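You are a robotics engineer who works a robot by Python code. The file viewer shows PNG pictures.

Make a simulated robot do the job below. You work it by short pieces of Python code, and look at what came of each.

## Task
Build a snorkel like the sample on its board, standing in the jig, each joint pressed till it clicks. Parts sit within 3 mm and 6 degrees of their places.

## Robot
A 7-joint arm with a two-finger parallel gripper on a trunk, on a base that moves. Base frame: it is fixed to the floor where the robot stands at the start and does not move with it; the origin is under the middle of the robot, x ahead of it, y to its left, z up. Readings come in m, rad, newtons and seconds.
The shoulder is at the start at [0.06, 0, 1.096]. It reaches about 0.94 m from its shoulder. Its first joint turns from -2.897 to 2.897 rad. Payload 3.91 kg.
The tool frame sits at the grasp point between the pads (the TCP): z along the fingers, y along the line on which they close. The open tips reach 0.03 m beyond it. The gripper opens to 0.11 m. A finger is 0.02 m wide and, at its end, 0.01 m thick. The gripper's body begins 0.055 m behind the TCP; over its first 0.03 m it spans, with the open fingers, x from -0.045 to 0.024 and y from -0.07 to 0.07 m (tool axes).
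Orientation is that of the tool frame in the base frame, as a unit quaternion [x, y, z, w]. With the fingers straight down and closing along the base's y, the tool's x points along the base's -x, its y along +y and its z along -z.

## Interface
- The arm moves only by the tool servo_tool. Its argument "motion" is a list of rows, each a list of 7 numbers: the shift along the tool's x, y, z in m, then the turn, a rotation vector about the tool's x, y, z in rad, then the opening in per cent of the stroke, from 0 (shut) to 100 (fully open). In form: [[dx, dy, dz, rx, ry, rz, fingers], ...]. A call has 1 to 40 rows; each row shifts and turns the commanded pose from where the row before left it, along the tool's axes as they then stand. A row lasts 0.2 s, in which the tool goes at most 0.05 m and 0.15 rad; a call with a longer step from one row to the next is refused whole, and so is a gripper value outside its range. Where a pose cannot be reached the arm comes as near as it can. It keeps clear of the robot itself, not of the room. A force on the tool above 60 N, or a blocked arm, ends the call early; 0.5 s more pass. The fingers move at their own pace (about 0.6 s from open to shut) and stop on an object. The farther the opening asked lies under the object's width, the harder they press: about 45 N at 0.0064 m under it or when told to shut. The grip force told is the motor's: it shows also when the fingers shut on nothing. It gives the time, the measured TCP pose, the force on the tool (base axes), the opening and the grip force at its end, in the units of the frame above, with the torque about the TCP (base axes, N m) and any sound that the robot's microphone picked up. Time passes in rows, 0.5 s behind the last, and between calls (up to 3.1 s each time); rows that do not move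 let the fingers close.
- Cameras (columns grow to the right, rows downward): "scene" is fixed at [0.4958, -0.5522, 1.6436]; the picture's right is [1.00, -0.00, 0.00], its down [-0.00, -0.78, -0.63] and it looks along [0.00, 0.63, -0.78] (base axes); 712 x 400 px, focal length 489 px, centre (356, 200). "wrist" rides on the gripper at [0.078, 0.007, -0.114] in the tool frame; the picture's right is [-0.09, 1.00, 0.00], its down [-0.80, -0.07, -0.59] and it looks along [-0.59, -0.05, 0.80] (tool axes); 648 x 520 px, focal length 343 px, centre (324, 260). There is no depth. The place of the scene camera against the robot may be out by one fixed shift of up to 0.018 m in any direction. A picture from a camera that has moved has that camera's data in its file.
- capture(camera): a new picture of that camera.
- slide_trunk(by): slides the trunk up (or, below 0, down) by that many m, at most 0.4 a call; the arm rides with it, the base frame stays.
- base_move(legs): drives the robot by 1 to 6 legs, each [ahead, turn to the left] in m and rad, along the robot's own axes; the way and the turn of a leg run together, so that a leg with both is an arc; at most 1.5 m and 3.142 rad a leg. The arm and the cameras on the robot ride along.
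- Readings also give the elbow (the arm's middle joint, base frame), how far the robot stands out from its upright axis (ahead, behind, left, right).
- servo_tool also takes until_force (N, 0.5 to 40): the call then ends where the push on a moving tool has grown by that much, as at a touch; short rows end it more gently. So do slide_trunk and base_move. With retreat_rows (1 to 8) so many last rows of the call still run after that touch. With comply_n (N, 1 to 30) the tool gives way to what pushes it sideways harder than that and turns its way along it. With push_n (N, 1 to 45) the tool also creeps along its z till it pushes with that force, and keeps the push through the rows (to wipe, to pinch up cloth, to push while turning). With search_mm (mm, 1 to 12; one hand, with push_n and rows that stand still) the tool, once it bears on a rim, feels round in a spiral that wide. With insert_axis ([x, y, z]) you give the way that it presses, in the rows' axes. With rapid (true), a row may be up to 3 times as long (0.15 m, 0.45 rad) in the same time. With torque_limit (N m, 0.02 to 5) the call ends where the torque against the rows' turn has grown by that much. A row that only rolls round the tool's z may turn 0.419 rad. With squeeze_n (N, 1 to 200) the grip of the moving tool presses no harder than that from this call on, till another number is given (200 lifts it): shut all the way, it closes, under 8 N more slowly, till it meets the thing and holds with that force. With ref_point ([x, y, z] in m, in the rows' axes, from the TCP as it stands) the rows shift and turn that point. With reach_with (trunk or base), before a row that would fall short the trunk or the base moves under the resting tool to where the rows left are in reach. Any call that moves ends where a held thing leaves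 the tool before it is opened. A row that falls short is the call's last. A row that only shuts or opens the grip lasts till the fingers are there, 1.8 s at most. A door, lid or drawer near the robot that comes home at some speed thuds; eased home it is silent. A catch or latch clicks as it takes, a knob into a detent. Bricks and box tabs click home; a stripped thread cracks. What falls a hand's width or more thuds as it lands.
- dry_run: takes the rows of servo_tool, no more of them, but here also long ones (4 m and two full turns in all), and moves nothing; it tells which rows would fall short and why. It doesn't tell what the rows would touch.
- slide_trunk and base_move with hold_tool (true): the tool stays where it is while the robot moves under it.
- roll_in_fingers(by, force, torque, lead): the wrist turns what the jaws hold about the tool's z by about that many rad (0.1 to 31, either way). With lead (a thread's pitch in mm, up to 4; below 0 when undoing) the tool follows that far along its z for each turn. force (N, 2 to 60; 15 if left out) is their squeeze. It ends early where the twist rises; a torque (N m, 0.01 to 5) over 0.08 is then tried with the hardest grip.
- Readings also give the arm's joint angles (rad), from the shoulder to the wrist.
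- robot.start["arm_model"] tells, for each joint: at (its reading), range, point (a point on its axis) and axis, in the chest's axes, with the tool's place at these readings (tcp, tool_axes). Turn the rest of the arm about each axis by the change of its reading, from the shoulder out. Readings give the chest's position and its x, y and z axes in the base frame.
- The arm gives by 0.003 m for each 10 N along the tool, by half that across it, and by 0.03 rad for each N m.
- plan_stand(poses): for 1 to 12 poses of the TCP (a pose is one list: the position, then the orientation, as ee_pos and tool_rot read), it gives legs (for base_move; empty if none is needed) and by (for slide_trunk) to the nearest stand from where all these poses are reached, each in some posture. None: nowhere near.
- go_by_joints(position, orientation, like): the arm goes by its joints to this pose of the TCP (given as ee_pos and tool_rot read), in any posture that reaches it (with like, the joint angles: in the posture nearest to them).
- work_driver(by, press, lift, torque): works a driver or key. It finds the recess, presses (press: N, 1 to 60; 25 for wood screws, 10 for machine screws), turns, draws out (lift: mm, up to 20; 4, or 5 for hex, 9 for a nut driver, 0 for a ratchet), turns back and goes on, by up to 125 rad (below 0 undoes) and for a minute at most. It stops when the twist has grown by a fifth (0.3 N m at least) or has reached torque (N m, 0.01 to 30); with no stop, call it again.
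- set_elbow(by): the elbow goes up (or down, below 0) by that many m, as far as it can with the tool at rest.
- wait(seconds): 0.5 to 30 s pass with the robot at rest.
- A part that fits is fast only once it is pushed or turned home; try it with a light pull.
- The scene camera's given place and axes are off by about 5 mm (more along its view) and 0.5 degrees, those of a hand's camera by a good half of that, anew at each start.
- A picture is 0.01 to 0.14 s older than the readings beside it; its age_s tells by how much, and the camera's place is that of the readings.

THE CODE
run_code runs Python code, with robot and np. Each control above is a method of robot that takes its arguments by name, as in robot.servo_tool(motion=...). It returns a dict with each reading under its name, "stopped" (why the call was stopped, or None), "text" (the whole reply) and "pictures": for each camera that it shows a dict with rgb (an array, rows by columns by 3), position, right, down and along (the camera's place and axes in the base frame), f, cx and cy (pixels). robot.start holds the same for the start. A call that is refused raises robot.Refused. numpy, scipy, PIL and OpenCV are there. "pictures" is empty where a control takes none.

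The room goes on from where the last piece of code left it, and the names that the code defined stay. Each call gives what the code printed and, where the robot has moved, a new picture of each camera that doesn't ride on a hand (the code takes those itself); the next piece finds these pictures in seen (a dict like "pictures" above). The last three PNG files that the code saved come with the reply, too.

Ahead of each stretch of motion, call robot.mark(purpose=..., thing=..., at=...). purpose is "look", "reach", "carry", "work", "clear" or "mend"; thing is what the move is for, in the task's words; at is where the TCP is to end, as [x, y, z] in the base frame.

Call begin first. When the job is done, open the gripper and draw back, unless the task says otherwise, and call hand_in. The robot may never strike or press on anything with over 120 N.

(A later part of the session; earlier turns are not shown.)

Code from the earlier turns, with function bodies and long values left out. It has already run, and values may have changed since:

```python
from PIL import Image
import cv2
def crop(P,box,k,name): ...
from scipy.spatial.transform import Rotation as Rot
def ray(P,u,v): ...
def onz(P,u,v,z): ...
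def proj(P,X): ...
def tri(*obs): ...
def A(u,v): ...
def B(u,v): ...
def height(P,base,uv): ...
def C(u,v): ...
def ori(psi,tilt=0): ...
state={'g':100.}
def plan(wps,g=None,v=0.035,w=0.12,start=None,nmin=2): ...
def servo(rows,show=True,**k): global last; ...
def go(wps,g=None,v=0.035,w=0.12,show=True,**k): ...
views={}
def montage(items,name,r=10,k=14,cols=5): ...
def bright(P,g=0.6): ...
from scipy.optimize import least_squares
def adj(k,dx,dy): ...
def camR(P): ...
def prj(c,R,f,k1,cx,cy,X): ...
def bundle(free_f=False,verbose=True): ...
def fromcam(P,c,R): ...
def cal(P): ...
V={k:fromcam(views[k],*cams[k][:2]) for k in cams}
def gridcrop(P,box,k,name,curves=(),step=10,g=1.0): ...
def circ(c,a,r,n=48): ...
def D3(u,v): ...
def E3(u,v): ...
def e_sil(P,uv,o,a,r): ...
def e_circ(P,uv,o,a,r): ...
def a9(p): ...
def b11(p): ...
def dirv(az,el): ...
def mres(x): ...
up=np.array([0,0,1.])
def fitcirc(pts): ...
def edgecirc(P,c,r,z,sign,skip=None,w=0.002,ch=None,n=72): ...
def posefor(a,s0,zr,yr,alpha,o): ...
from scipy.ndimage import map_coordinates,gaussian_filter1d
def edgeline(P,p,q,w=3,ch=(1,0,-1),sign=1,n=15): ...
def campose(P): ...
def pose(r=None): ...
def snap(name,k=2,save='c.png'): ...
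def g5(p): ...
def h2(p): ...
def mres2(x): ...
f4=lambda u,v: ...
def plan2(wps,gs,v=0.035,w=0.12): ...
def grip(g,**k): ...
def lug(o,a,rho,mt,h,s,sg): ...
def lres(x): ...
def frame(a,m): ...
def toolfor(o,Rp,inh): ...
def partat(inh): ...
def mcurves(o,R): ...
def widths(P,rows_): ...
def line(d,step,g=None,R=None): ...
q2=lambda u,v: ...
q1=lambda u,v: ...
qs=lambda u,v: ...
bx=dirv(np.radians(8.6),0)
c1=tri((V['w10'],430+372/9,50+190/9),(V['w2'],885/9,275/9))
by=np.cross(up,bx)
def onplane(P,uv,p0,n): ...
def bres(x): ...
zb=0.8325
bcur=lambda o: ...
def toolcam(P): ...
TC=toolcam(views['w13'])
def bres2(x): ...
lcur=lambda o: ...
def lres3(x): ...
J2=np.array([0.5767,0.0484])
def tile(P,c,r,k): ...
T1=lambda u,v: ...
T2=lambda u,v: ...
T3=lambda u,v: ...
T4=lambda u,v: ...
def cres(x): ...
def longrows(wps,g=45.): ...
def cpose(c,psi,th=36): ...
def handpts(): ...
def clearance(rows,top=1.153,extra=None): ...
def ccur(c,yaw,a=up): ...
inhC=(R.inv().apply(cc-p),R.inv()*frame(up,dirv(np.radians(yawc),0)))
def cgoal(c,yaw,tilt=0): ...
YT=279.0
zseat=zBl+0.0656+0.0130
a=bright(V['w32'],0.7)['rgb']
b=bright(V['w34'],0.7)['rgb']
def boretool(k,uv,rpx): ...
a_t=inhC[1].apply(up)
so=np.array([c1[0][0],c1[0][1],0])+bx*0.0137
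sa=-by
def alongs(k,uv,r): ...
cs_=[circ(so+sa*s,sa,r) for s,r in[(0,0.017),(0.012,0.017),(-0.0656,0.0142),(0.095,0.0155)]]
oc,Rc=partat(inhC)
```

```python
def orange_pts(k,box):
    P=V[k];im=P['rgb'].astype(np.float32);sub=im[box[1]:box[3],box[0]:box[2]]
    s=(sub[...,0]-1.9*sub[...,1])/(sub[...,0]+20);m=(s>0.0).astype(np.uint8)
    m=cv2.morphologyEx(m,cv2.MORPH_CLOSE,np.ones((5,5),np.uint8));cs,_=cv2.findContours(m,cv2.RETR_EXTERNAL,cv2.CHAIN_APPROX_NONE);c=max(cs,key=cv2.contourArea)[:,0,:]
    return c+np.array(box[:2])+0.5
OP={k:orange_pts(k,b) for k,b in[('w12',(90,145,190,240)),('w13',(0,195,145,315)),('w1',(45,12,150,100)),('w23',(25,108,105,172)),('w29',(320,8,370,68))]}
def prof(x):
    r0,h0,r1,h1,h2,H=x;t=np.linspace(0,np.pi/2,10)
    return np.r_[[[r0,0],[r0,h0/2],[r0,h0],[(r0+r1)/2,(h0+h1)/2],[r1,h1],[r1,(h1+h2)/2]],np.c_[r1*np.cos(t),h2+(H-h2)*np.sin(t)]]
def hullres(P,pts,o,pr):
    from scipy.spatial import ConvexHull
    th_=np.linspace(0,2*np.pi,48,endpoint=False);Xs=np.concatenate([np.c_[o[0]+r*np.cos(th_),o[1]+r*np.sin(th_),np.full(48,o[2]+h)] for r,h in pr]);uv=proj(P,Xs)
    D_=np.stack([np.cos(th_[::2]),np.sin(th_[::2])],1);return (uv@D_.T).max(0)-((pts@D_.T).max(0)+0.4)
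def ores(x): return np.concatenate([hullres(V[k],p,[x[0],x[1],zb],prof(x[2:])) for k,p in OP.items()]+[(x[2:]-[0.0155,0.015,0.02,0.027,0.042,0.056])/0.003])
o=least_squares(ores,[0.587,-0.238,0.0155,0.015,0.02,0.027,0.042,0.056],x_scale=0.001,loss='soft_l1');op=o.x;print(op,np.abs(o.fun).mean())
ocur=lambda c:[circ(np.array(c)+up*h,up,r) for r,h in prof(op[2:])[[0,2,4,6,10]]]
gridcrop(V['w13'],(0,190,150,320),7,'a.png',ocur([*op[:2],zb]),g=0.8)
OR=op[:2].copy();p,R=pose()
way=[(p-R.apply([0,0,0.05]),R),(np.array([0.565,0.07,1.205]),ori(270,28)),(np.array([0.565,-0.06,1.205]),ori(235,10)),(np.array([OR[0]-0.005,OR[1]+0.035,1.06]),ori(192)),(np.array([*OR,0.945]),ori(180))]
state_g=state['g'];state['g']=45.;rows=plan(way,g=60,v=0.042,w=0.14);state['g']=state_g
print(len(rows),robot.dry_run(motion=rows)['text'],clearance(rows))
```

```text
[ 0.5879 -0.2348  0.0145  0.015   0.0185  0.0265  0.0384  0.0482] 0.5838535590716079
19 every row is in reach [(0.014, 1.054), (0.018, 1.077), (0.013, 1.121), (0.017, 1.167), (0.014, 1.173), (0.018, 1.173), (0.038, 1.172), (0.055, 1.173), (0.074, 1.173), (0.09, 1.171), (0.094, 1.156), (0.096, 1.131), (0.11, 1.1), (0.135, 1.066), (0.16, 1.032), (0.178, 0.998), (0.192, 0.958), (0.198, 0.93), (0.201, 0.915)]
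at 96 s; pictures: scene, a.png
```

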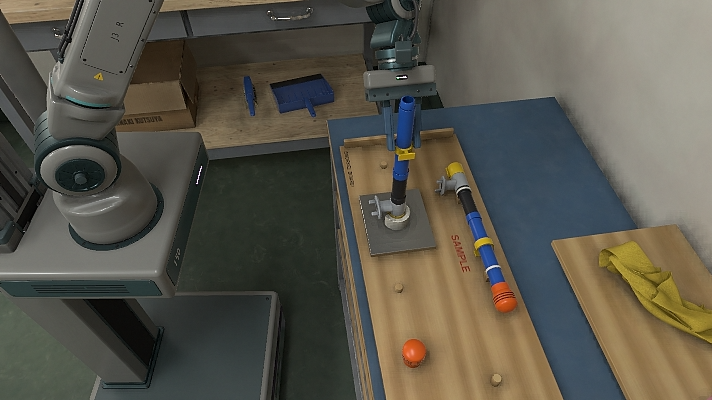

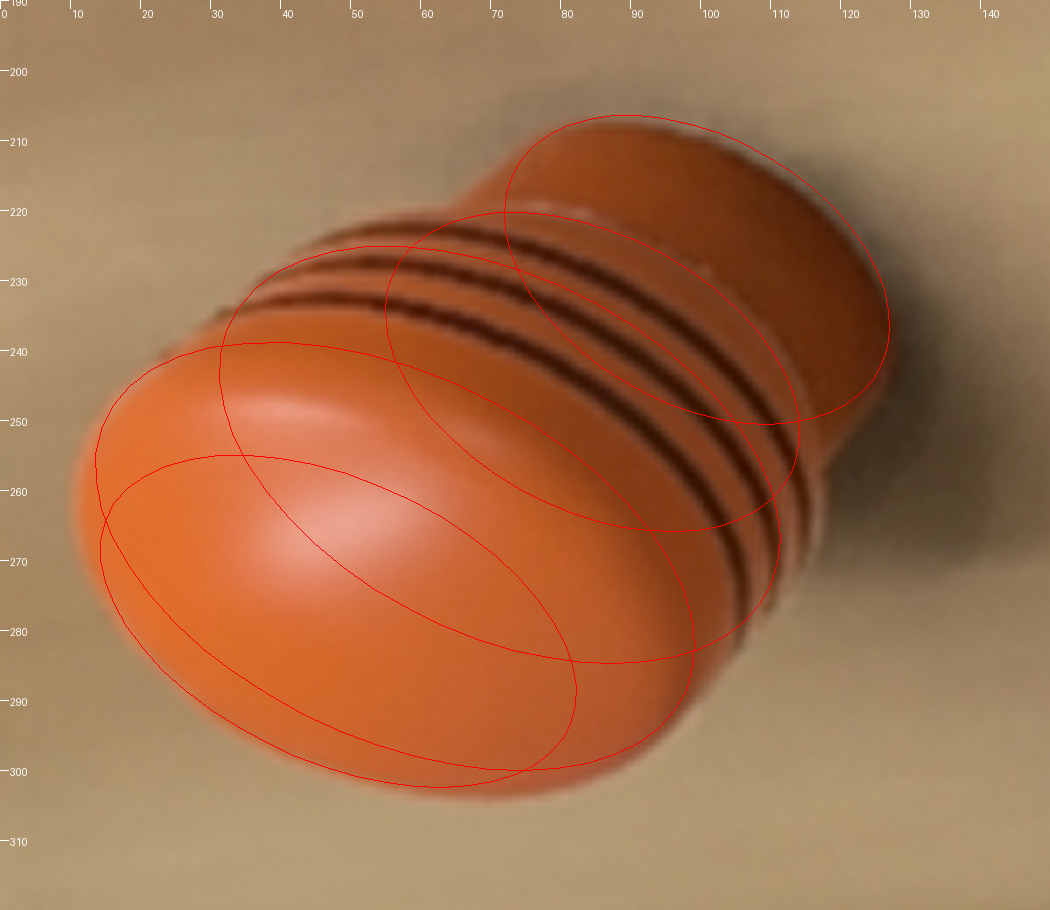

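```python
p,R=pose()
robot.mark(purpose='clear',thing='clip',at=(p-R.apply([0,0,0.05])).tolist())
servo(line([0,0,0.001],0.002)+[[0,0,0,0,0,0,48.]],show=False)
snap('w36',save=None);V['s36']=cal(robot.capture(camera='scene')['pictures']['scene']);p,R=pose()
way=[(p-R.apply([0,0,0.055]),R),(np.array([0.566,0.085,1.21]),ori(272,30)),(np.array([0.565,-0.06,1.215]),ori(235,10)),(np.array([OR[0]-0.005,OR[1]+0.035,1.06]),ori(192)),(np.array([*OR,0.94]),ori(180))]
rows=plan(way,g=60,v=0.042,w=0.14);print(clearance(rows))
robot.mark(purpose='reach',thing='orange top',at=[*OR.tolist(),zb+0.038])
servo(rows)
P=snap('w37');gridcrop(P,(260,90,400,230),7,'a.png',ocur([*OR,zb]),g=0.8)
V['s37']=cal(robot.capture(camera='scene')['pictures']['scene'])
gridcrop(V['s36'],(375,125,435,185),14,'b.png',ccur([*J2,1.058],np.radians(YT)),g=0.8)
```

```text
[(0.013, 1.054), (0.018, 1.076), (0.017, 1.117), (0.022, 1.165), (0.029, 1.179), (0.022, 1.18), (0.026, 1.181), (0.044, 1.182), (0.064, 1.183), (0.082, 1.184), (0.097, 1.177), (0.1, 1.158), (0.102, 1.129), (0.117, 1.095), (0.141, 1.06), (0.164, 1.026), (0.181, 0.991), (0.193, 0.952), (0.198, 0.924), (0.201, 0.91)]
clock: 101.0
ee_pos: [0.589, -0.2353, 0.9391]
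tool_rot: [-0.003, 1.0, -0.002, 0.0]
force: [0.6, -0.5, 0.2]
ft_torque: [0.01, 0.02, -0.01]
grip_width: 0.0665
gripper_force: 0.1
joint angles: [0.222, 0.782, -0.297, 1.524, 0.265, 0.874, -0.613]
elbow: [0.3461, -0.0764, 1.3418]
joints allow a turn about the tool's z of: [4.189, -3.316]
trunk travel left (down, up): [-0.541, 0.069]
robot x, y, heading: [0.0008, -0.0023, 0.001]
stands out: [0.648, 0.25, 0.258, 0.292]
chest position: [-0.0004, 0.0003, 1.0947]
chest axes: [[1.0, 0.0, 0.0], [0.0, 1.0, 0.0], [0.0, 0.0, 1.0]]
at 101 s; pictures: scene, c.png, a.png, b.png
```

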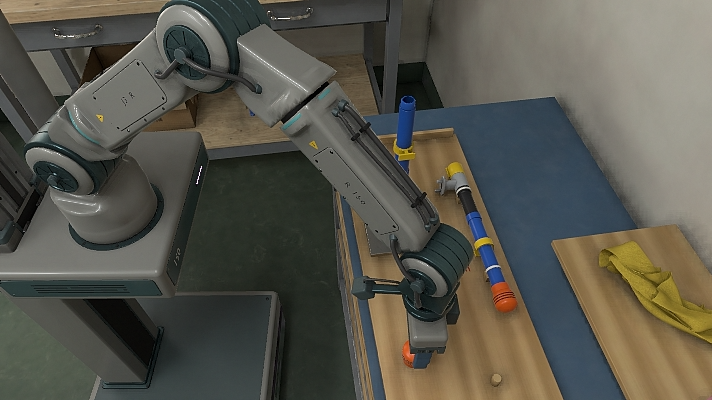

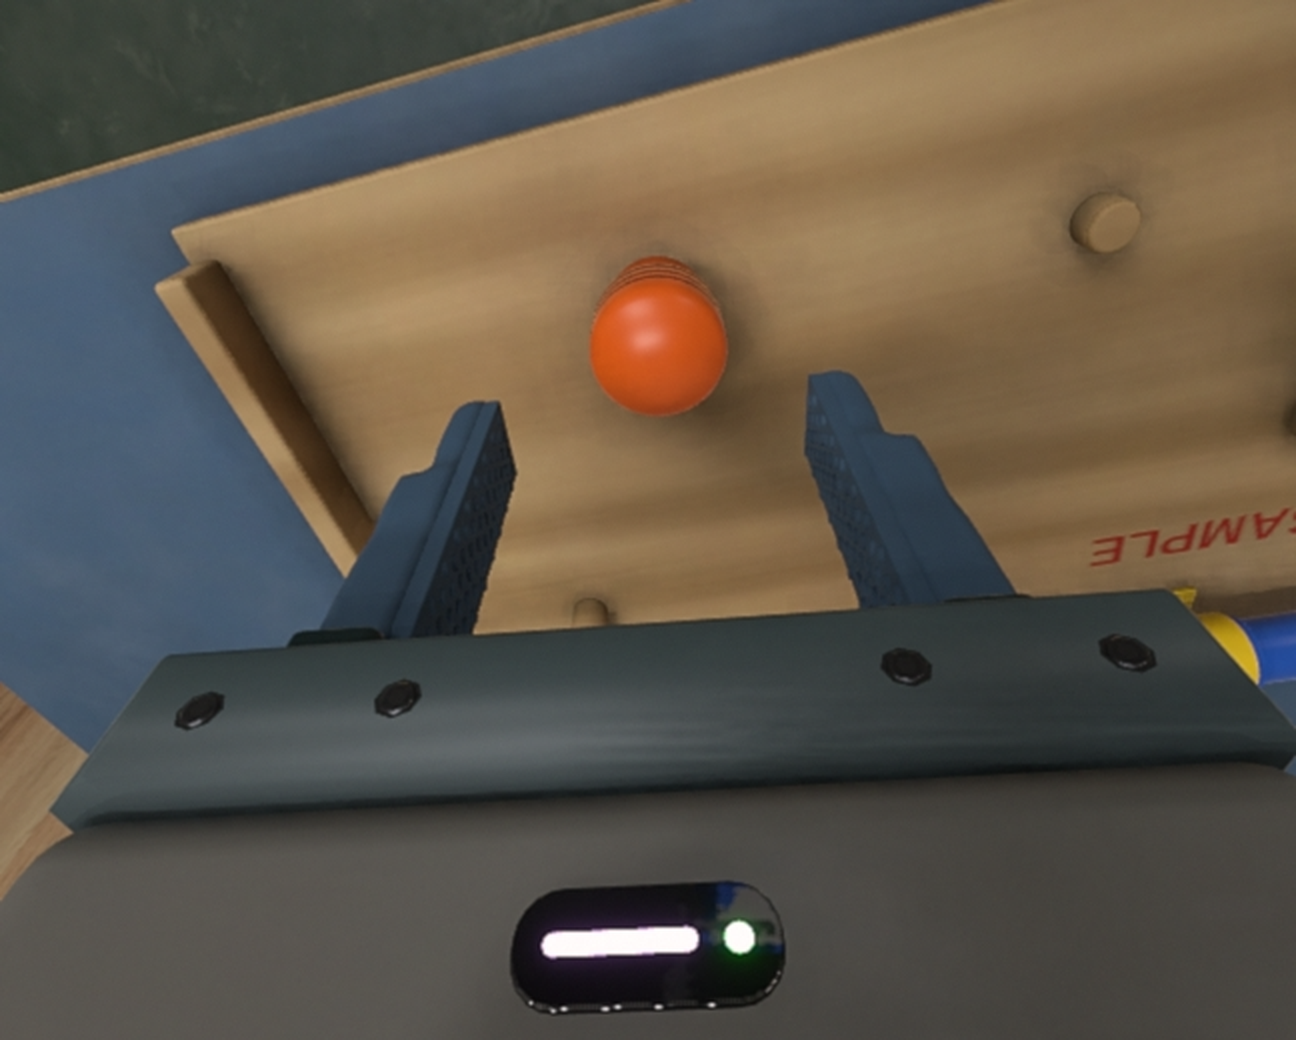

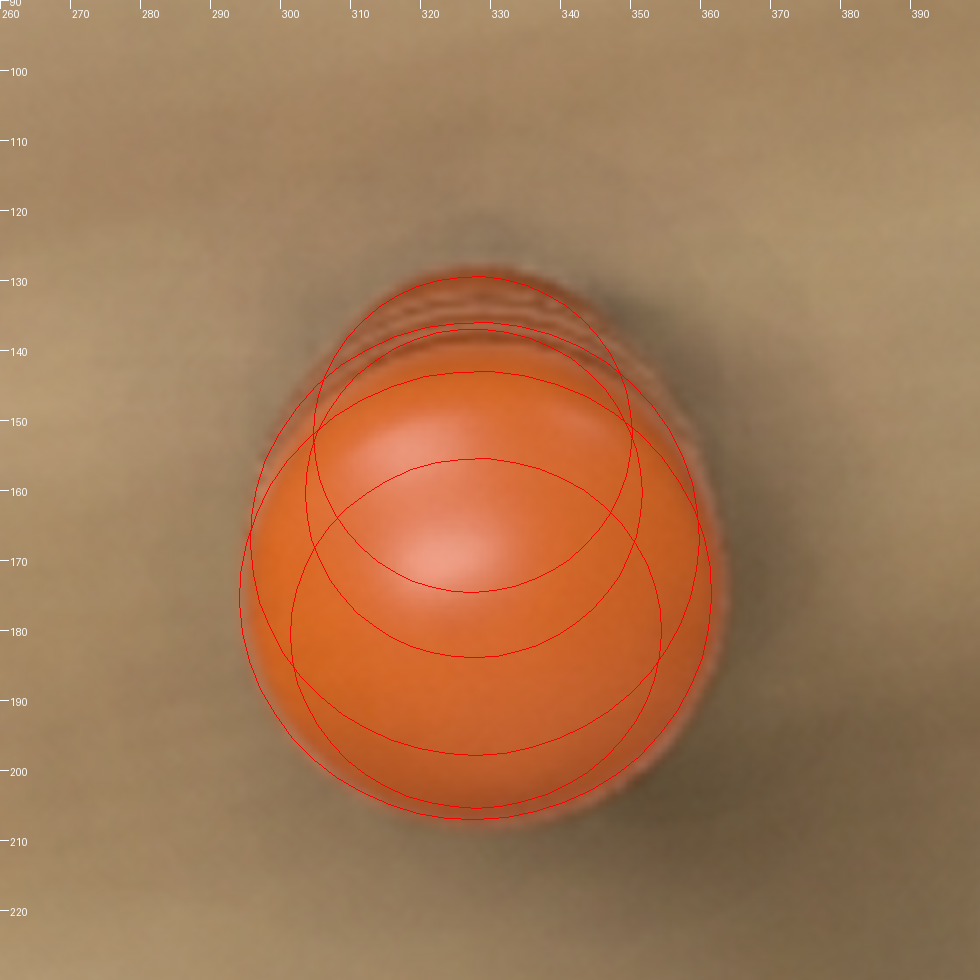

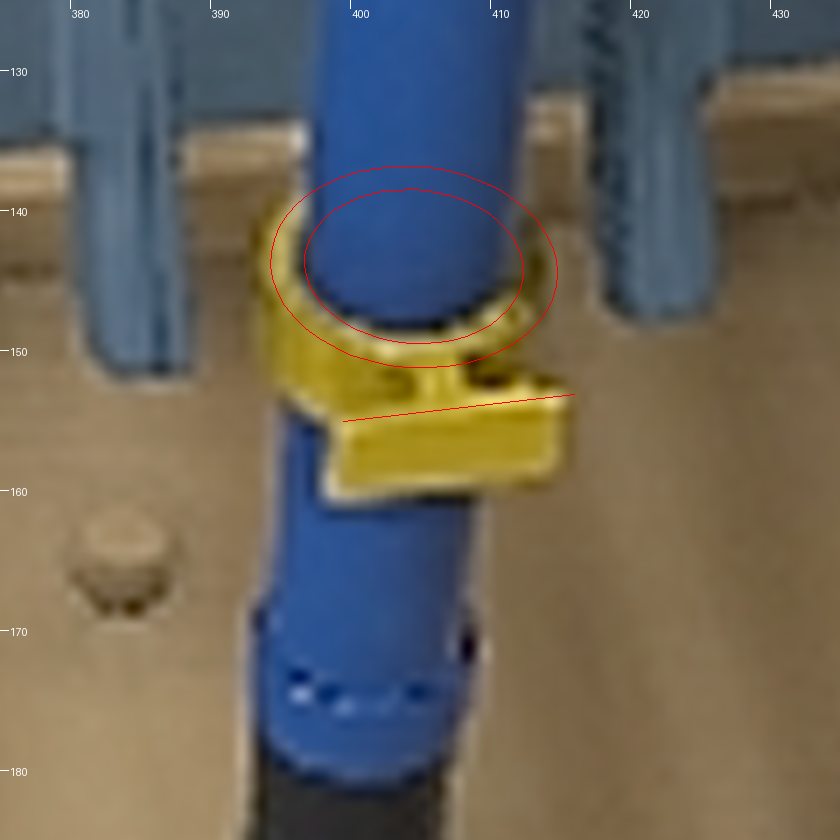

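```python
OR=np.array([0.5877,-0.2339])
go([([*OR,0.90],ori(180)),([*OR,zb+0.040],ori(180))],g=52,v=0.02,show=False)
grip(0,squeeze_n=45)
P=snap('w38');p,R=pose();print(p,R.as_matrix())
gridcrop(P,(260,160,400,310),7,'a.png',ocur([*OR,zb]),g=0.8)
```

```text
clock: 103.6
ee_pos: [0.5868, -0.2352, 0.8739]
tool_rot: [0.004, 1.0, 0.003, 0.0]
force: [0.4, -0.5, 0.9]
mean force: [-0.14, -0.05, -0.18]
ft_torque: [0.0, 0.01, 0.0]
grip_width: 0.0359
gripper_force: 45.0
joint angles: [0.248, 0.883, -0.258, 1.538, 0.297, 0.763, -0.623]
elbow: [0.362, -0.0845, 1.3084]
joints allow a turn about the tool's z of: [4.189, -3.316]
trunk travel left (down, up): [-0.541, 0.069]
robot x, y, heading: [0.0008, -0.0023, 0.001]
stands out: [0.647, 0.25, 0.258, 0.294]
chest position: [-0.0003, 0.0003, 1.0946]
chest axes: [[1.0, 0.0, -0.0001], [0.0, 1.0, 0.0], [0.0001, 0.0, 1.0]]
[ 0.5875 -0.2343  0.8743] [[-1.      0.0078  0.0005]
 [ 0.0078  1.      0.0048]
 [-0.0004  0.0048 -1.    ]]
at 104 s; pictures: scene, c.png, a.png
```

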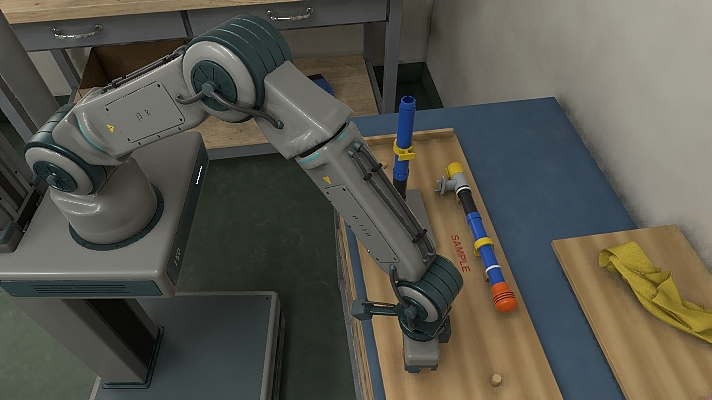

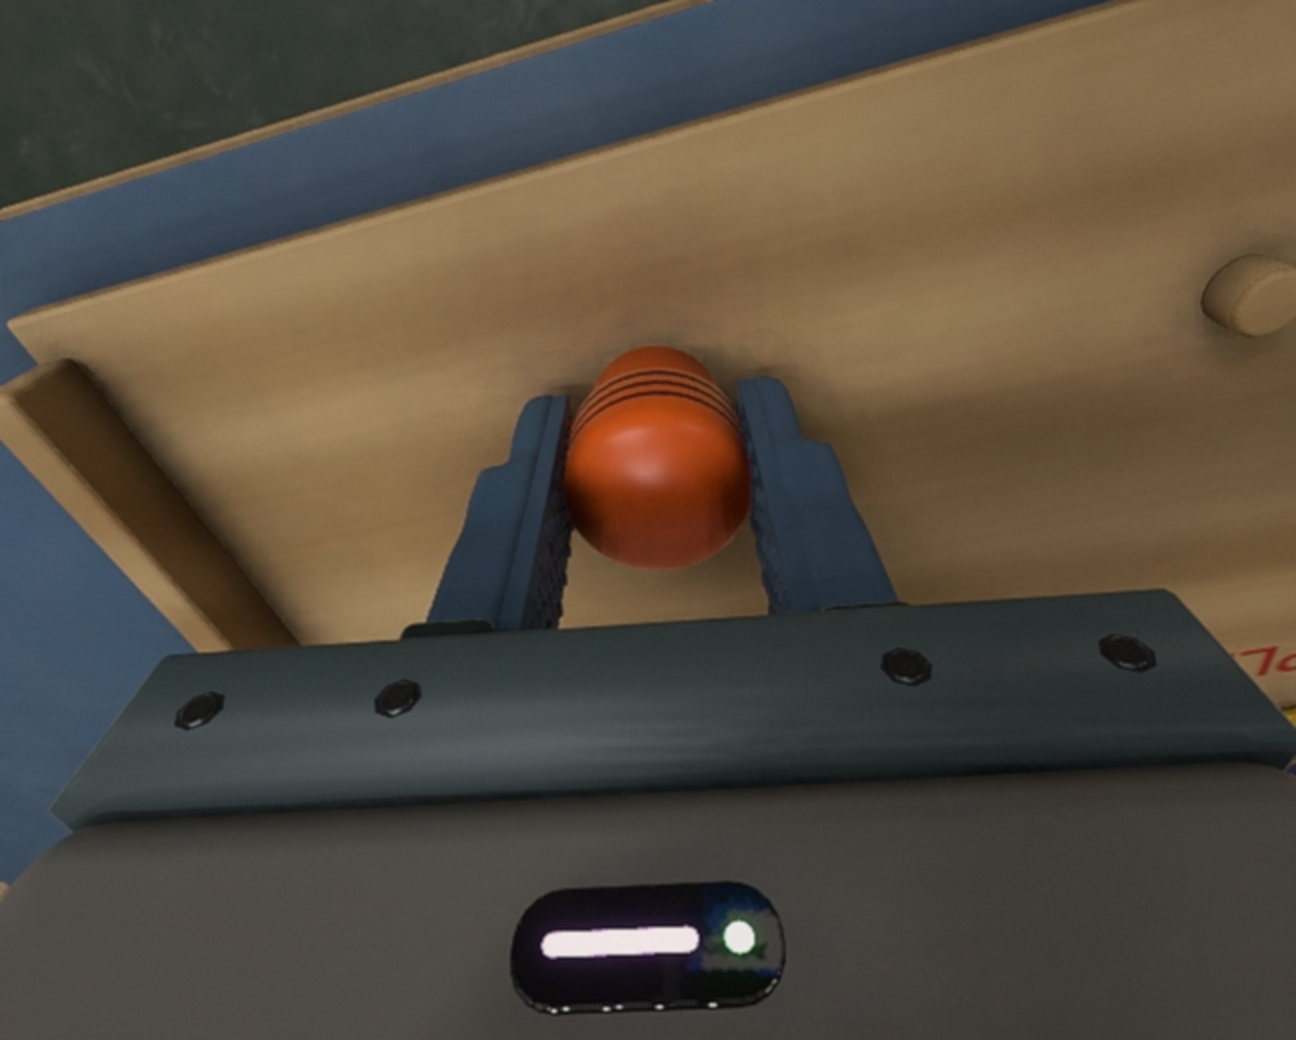

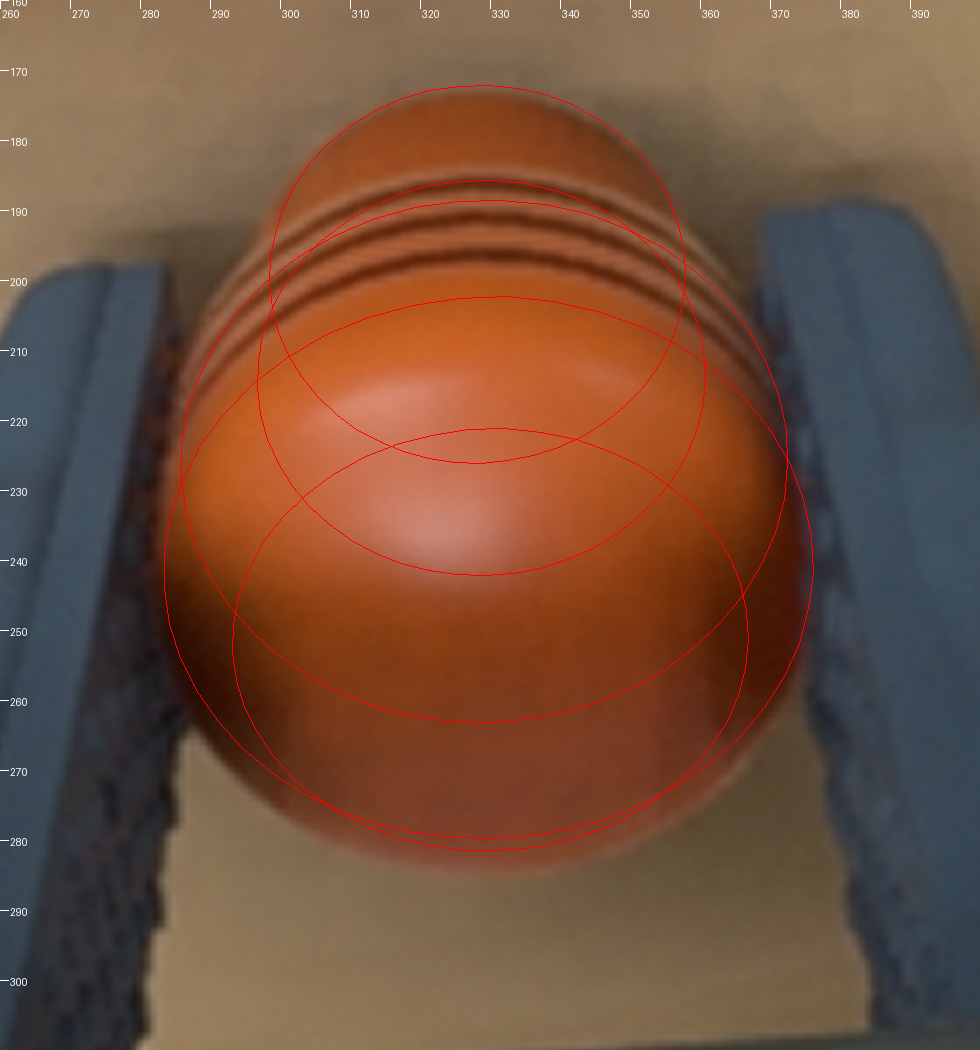

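```python
p,R=pose();inhO=(R.inv().apply(np.array([OR[0]+0.0002,OR[1]-0.0002,zb])-p),R.inv());print(inhO[0])
T3_=np.array([0.5752,0.0488]);ztop=1.1532
tgt=toolfor([*T3_,ztop+0.010],Rot.identity(),inhO)
rows=plan([(p+[0,0,0.04],R),([0.583,-0.15,1.08],tgt[1]),(tgt[0]+[0.001,-0.055,0.016],tgt[1]),tgt],v=0.038)
q,Q=p,R
for r in rows:
    q=q+Q.apply(r[:3]);Q=Q*Rot.from_rotvec(r[3:6]);print(q+Q.apply(inhO[0]),end=' ')
print(clearance(rows),robot.dry_run(motion=rows)['text'])
```

```text
[-0.0004 -0.      0.0418]
[ 0.5879 -0.2341  0.8452] [ 0.5879 -0.2341  0.8699] [ 0.5876 -0.2293  0.9053] [ 0.5869 -0.2155  0.94  ] [ 0.5858 -0.1957  0.9737] [ 0.5847 -0.1732  1.006 ] [ 0.5835 -0.1511  1.0364] [ 0.5823 -0.1293  1.0683] [ 0.5808 -0.1052  1.103 ] [ 0.5793 -0.0788  1.1359] [ 0.5778 -0.0506  1.1622] [ 0.5766 -0.0206  1.1773] [0.5758 0.0118 1.177 ] [0.5754 0.0362 1.1689] [0.5752 0.0488 1.1632] [(0.201, 0.857), (0.201, 0.881), (0.196, 0.917), (0.182, 0.952), (0.163, 0.985), (0.14, 1.018), (0.118, 1.048), (0.098, 1.08), (0.086, 1.115), (0.073, 1.147), (0.049, 1.174), (0.034, 1.189), (0.025, 1.189), (0.02, 1.18), (0.023, 1.175)] every row is in reach
at 104 s; pictures: scene
```

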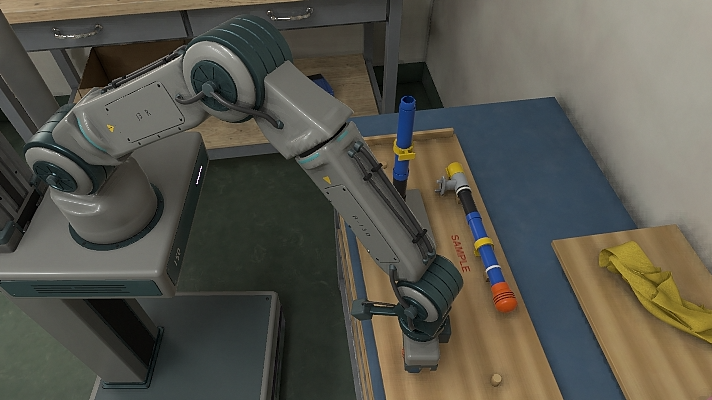

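```python
robot.mark(purpose='carry',thing='orange top',at=tgt[0].tolist())
servo(rows)
P=snap('w39');oo,Ro=partat(inhO);print(oo,Ro.apply(up))
tc=[circ([*T3_,ztop-0.012],up,0.0125),circ([*T3_,ztop-0.012],up,0.0107)]
gridcrop(P,(280,90,380,210),10,'a.png',tc+[(circ(oo,up,0.0142),'lime')],g=0.7)
V['s39']=cal(robot.capture(camera='scene')['pictures']['scene'])
gridcrop(V['s39'],(380,60,440,130),14,'b.png',tc+[(circ(oo,up,0.0142),'lime')],g=0.8)
```

```text
clock: 107.1
ee_pos: [0.5764, 0.0492, 1.2044]
tool_rot: [0.004, 1.0, 0.003, 0.0]
force: [-0.2, 0.5, 0.0]
ft_torque: [0.02, 0.04, -0.01]
grip_width: 0.0359
gripper_force: 44.9
joint angles: [-0.291, 0.365, -0.274, 1.41, 0.103, 1.379, 0.023]
elbow: [0.225, 0.0358, 1.4405]
joints allow a turn about the tool's z of: [3.665, -3.142]
trunk travel left (down, up): [-0.541, 0.069]
robot x, y, heading: [0.0008, -0.0023, 0.001]
stands out: [0.621, 0.25, 0.258, 0.258]
chest position: [-0.0007, 0.0004, 1.0968]
chest axes: [[1.0, 0.0, 0.0001], [0.0, 1.0, -0.0001], [-0.0001, 0.0001, 1.0]]
[0.5769 0.0496 1.1628] [-0.0007  0.0003  1.    ]
at 107 s; pictures: scene, c.png, a.png, b.png
```

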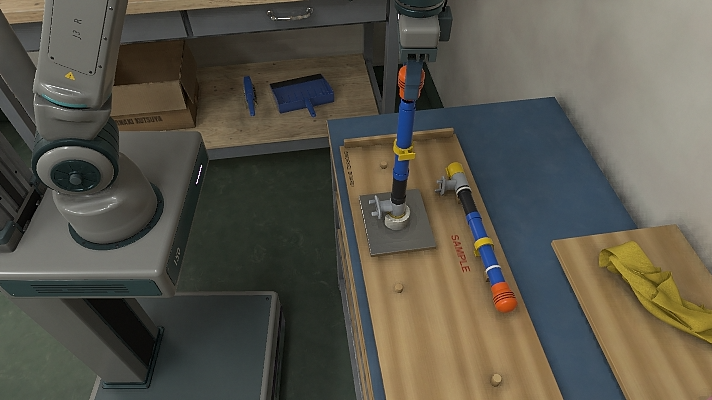

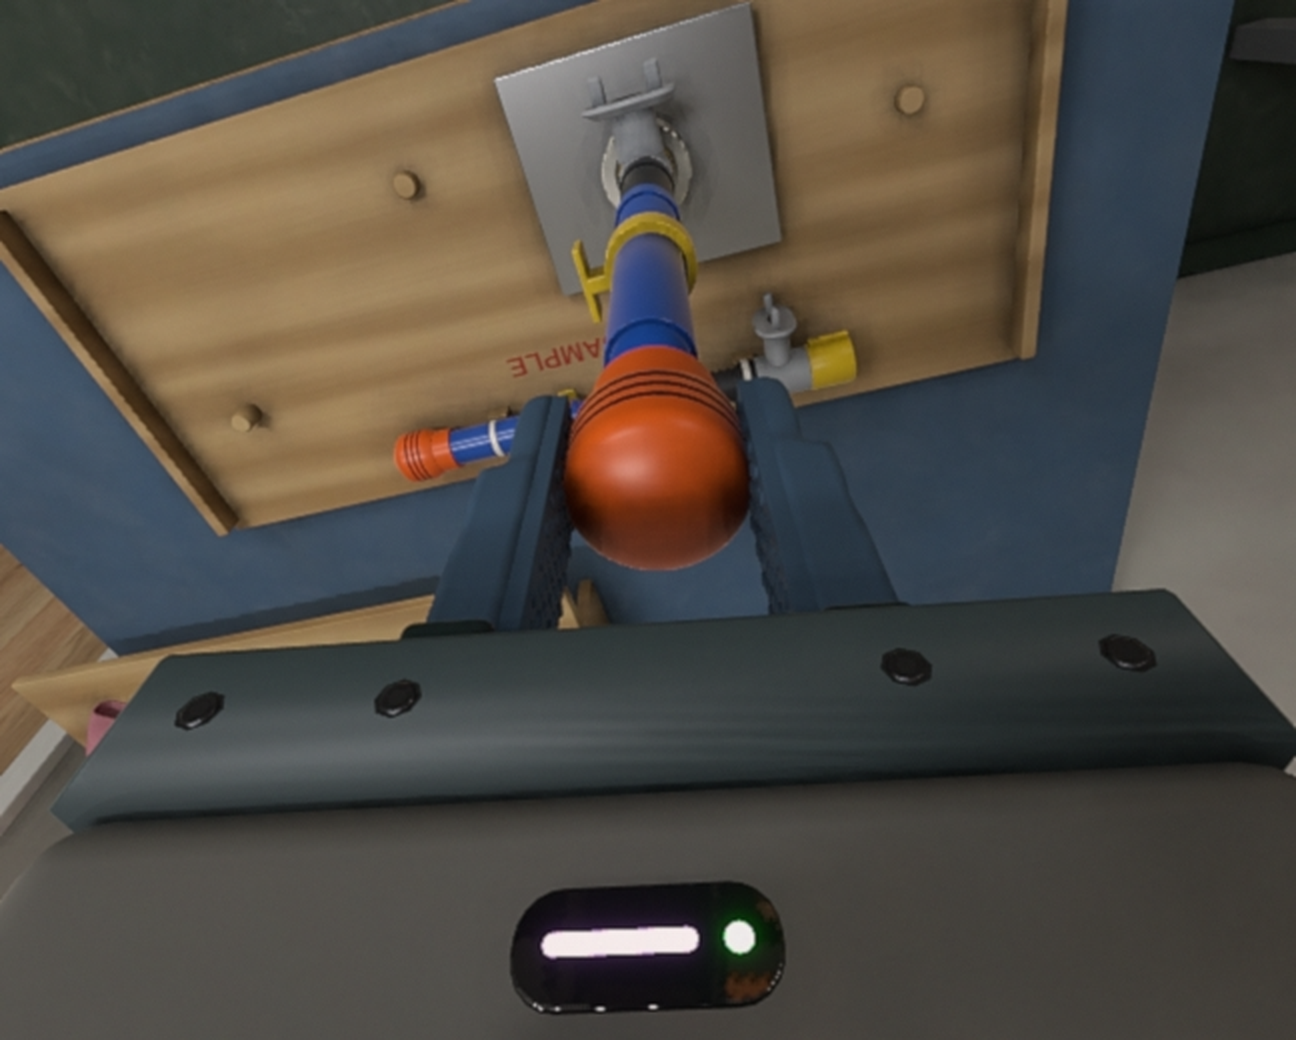

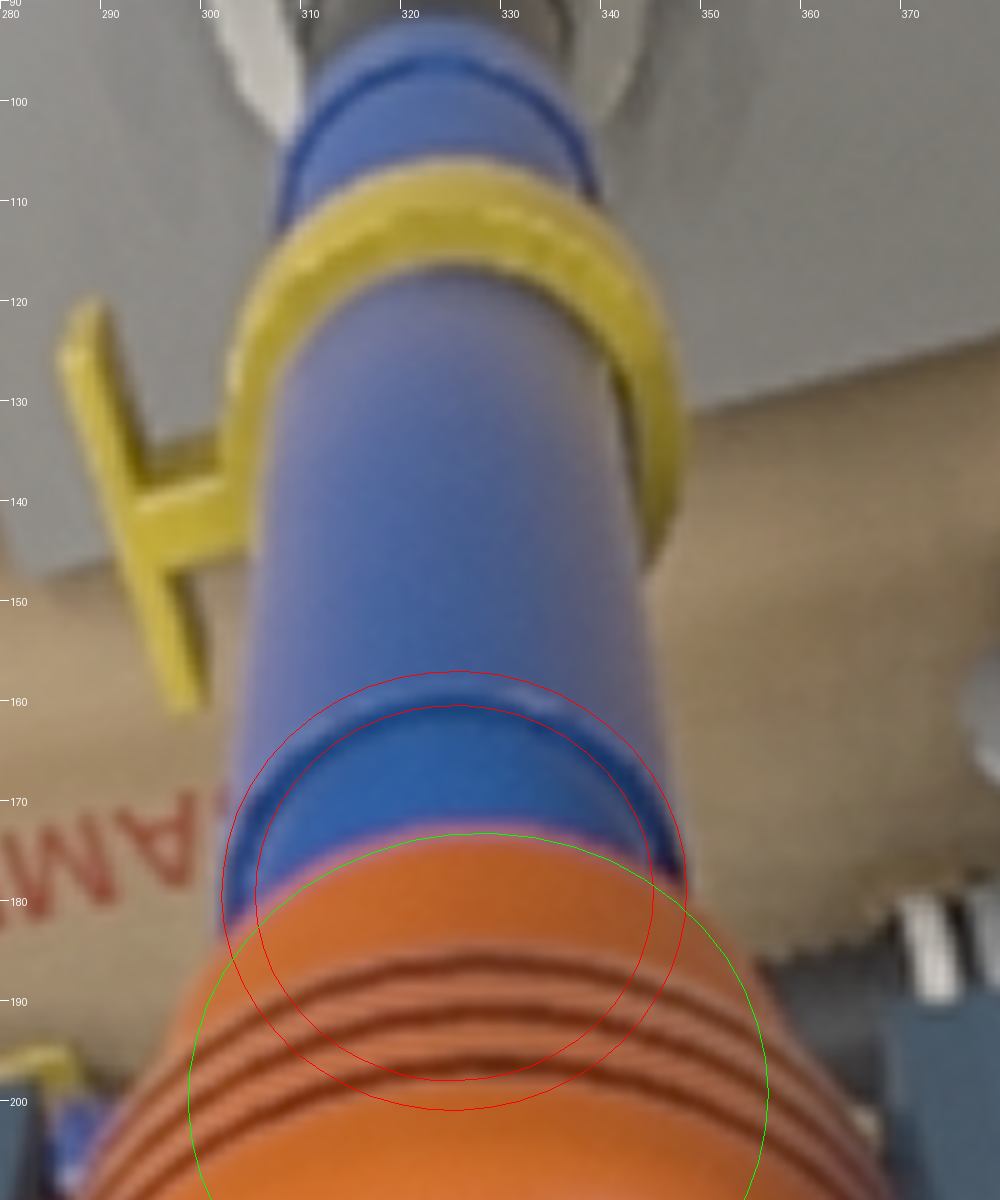

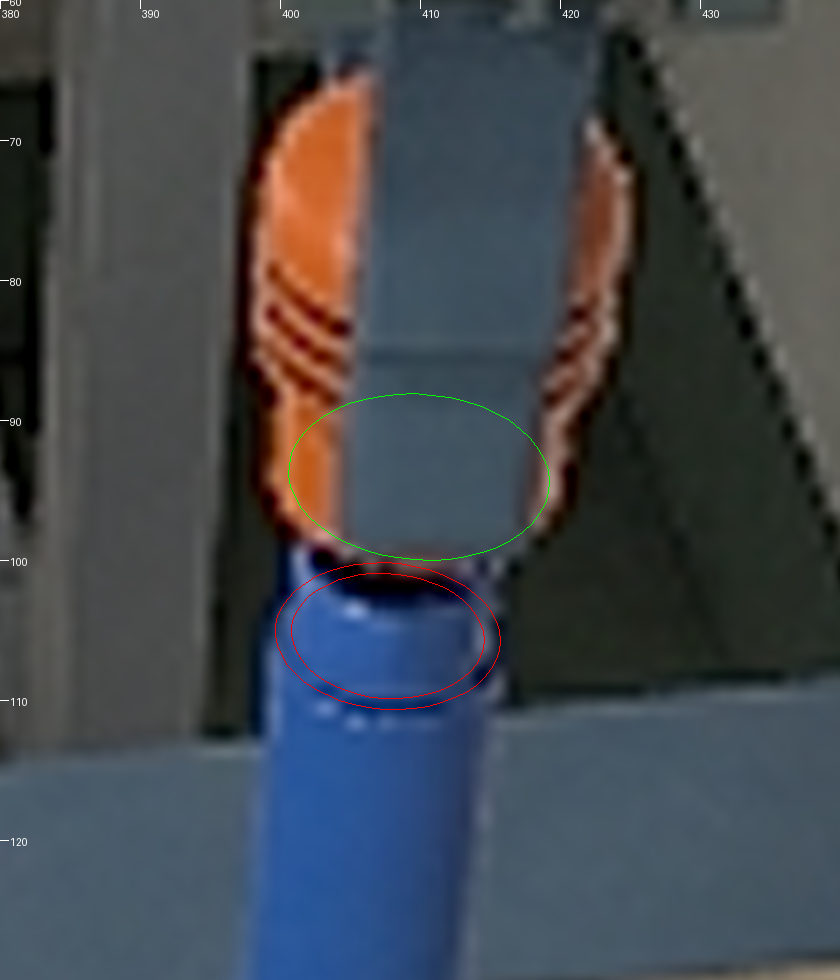

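```python
p,R=pose()
robot.mark(purpose='work',thing='orange top',at=(p+[-0.0011,-0.0008,-0.0216]).tolist())
r=servo(line([-0.0011,-0.0008,-0.004],0.002)+line([0,0,-0.0245],0.0025),until_force=14)
P=snap('w40');oo,Ro=partat(inhO);print(oo,oo[2]-(ztop-0.012))
gridcrop(P,(280,90,380,210),9,'a.png',tc+[(circ(oo,up,0.0142),'lime')],g=0.7)
```

```text
clock: 110.1
ee_pos: [0.5729, 0.0485, 1.1818]
tool_rot: [0.005, 1.0, 0.003, 0.003]
force: [-0.5, -0.1, 13.6]
ft_torque: [0.01, -0.01, 0.01]
grip_width: 0.0359
gripper_force: 45.2
joint angles: [-0.291, 0.363, -0.271, 1.478, 0.103, 1.307, 0.021]
elbow: [0.2235, 0.0376, 1.4399]
joints allow a turn about the tool's z of: [3.665, -3.142]
trunk travel left (down, up): [-0.541, 0.069]
robot x, y, heading: [0.0008, -0.0023, 0.001]
stands out: [0.618, 0.25, 0.258, 0.258]
chest position: [-0.0008, -0.0004, 1.0969]
chest axes: [[1.0, 0.0, 0.0008], [0.0, 1.0, 0.0], [-0.0008, 0.0, 1.0]]
heard: snap
[0.5735 0.0488 1.1398] -0.001376434428125295
at 110 s; pictures: scene, c.png, a.png
```

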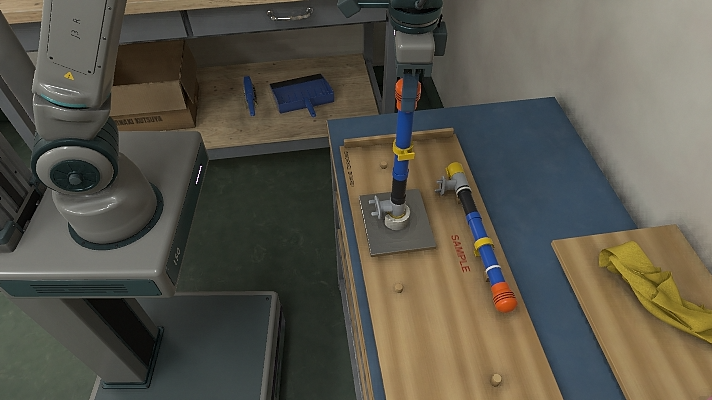

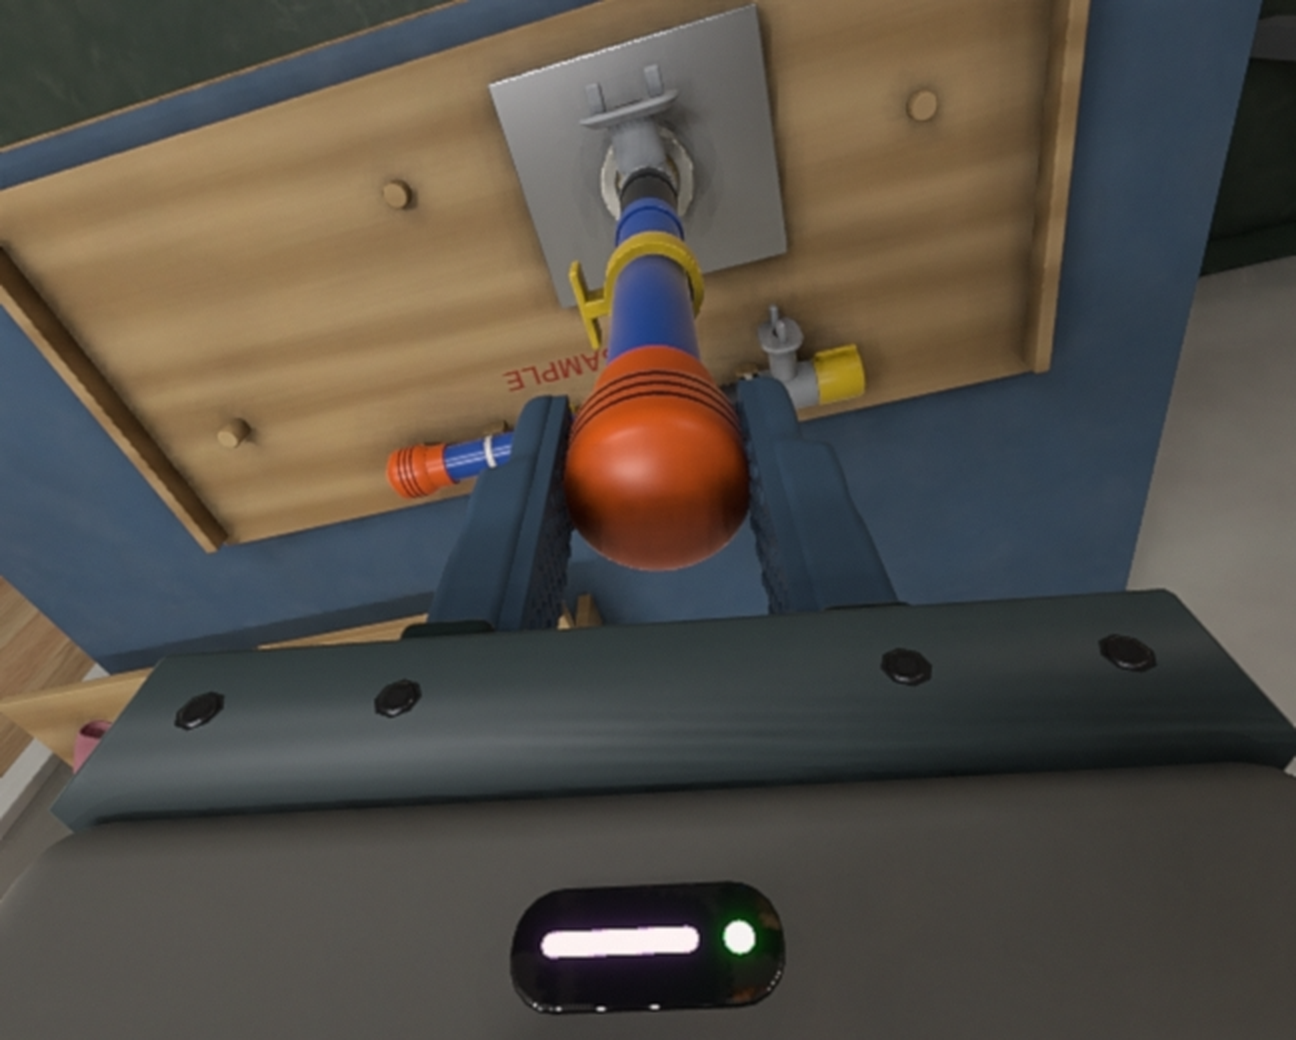

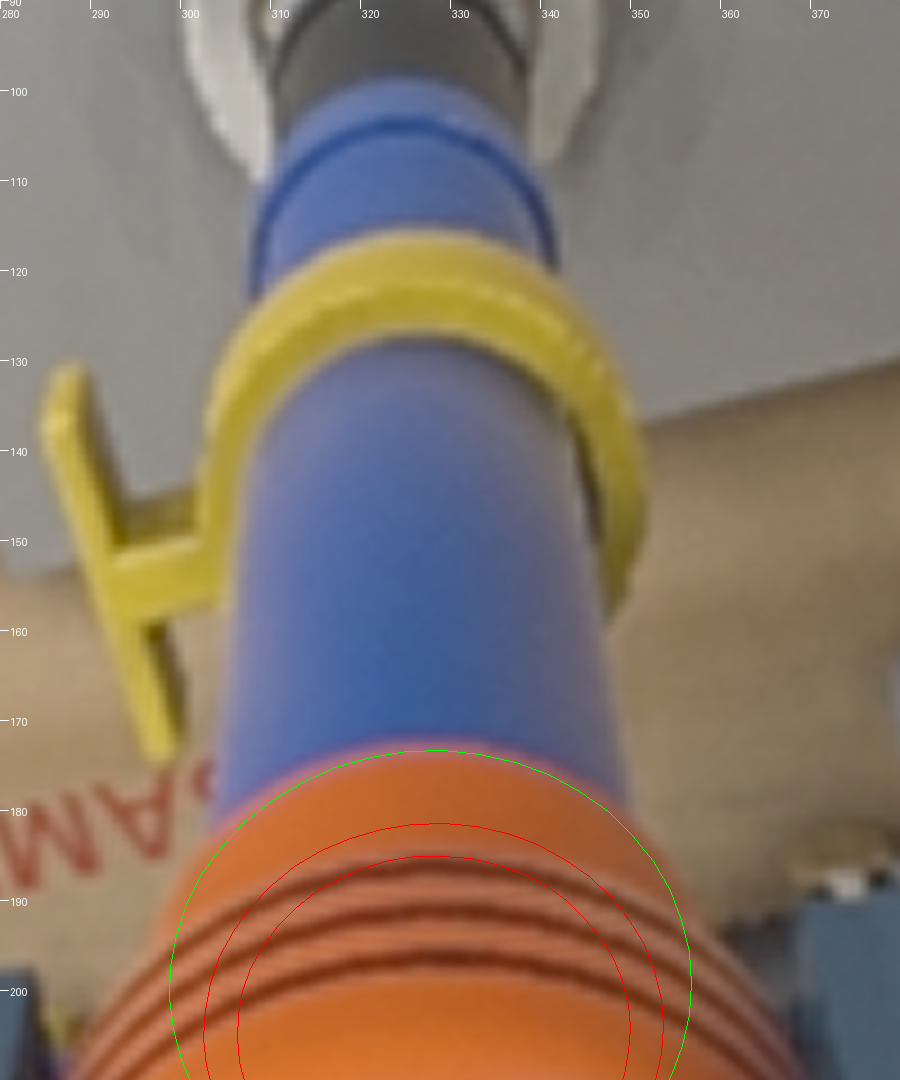

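```python
r=servo(line([0.001,0,0.0098],0.0025))
P=snap('w41',save=None);print(partat(inhO)[0])
a=bright(V['w40'],0.7)['rgb'];b=bright(V['w41'],0.7)['rgb']
Image.fromarray(np.concatenate([a[20:200,270:370],b[20:200,270:370]],1)).resize((200*6,180*6),Image.BICUBIC).save('a.png')
```

```text
clock: 111.4
ee_pos: [0.5758, 0.0474, 1.184]
tool_rot: [0.005, 1.0, 0.003, -0.002]
force: [0.1, 0.2, -1.2]
ft_torque: [-0.01, -0.02, 0.01]
grip_width: 0.0359
gripper_force: 45.2
joint angles: [-0.288, 0.368, -0.269, 1.459, 0.103, 1.33, 0.019]
elbow: [0.2269, 0.0398, 1.4364]
joints allow a turn about the tool's z of: [3.665, -3.142]
trunk travel left (down, up): [-0.541, 0.069]
robot x, y, heading: [0.0008, -0.0023, 0.001]
stands out: [0.62, 0.25, 0.258, 0.258]
chest position: [0.0005, 0.0005, 1.0968]
chest axes: [[1.0, 0.0, -0.0001], [0.0, 1.0, 0.0], [0.0001, 0.0, 1.0]]
[0.5764 0.0483 1.1432]
at 111 s; pictures: scene, a.png
```

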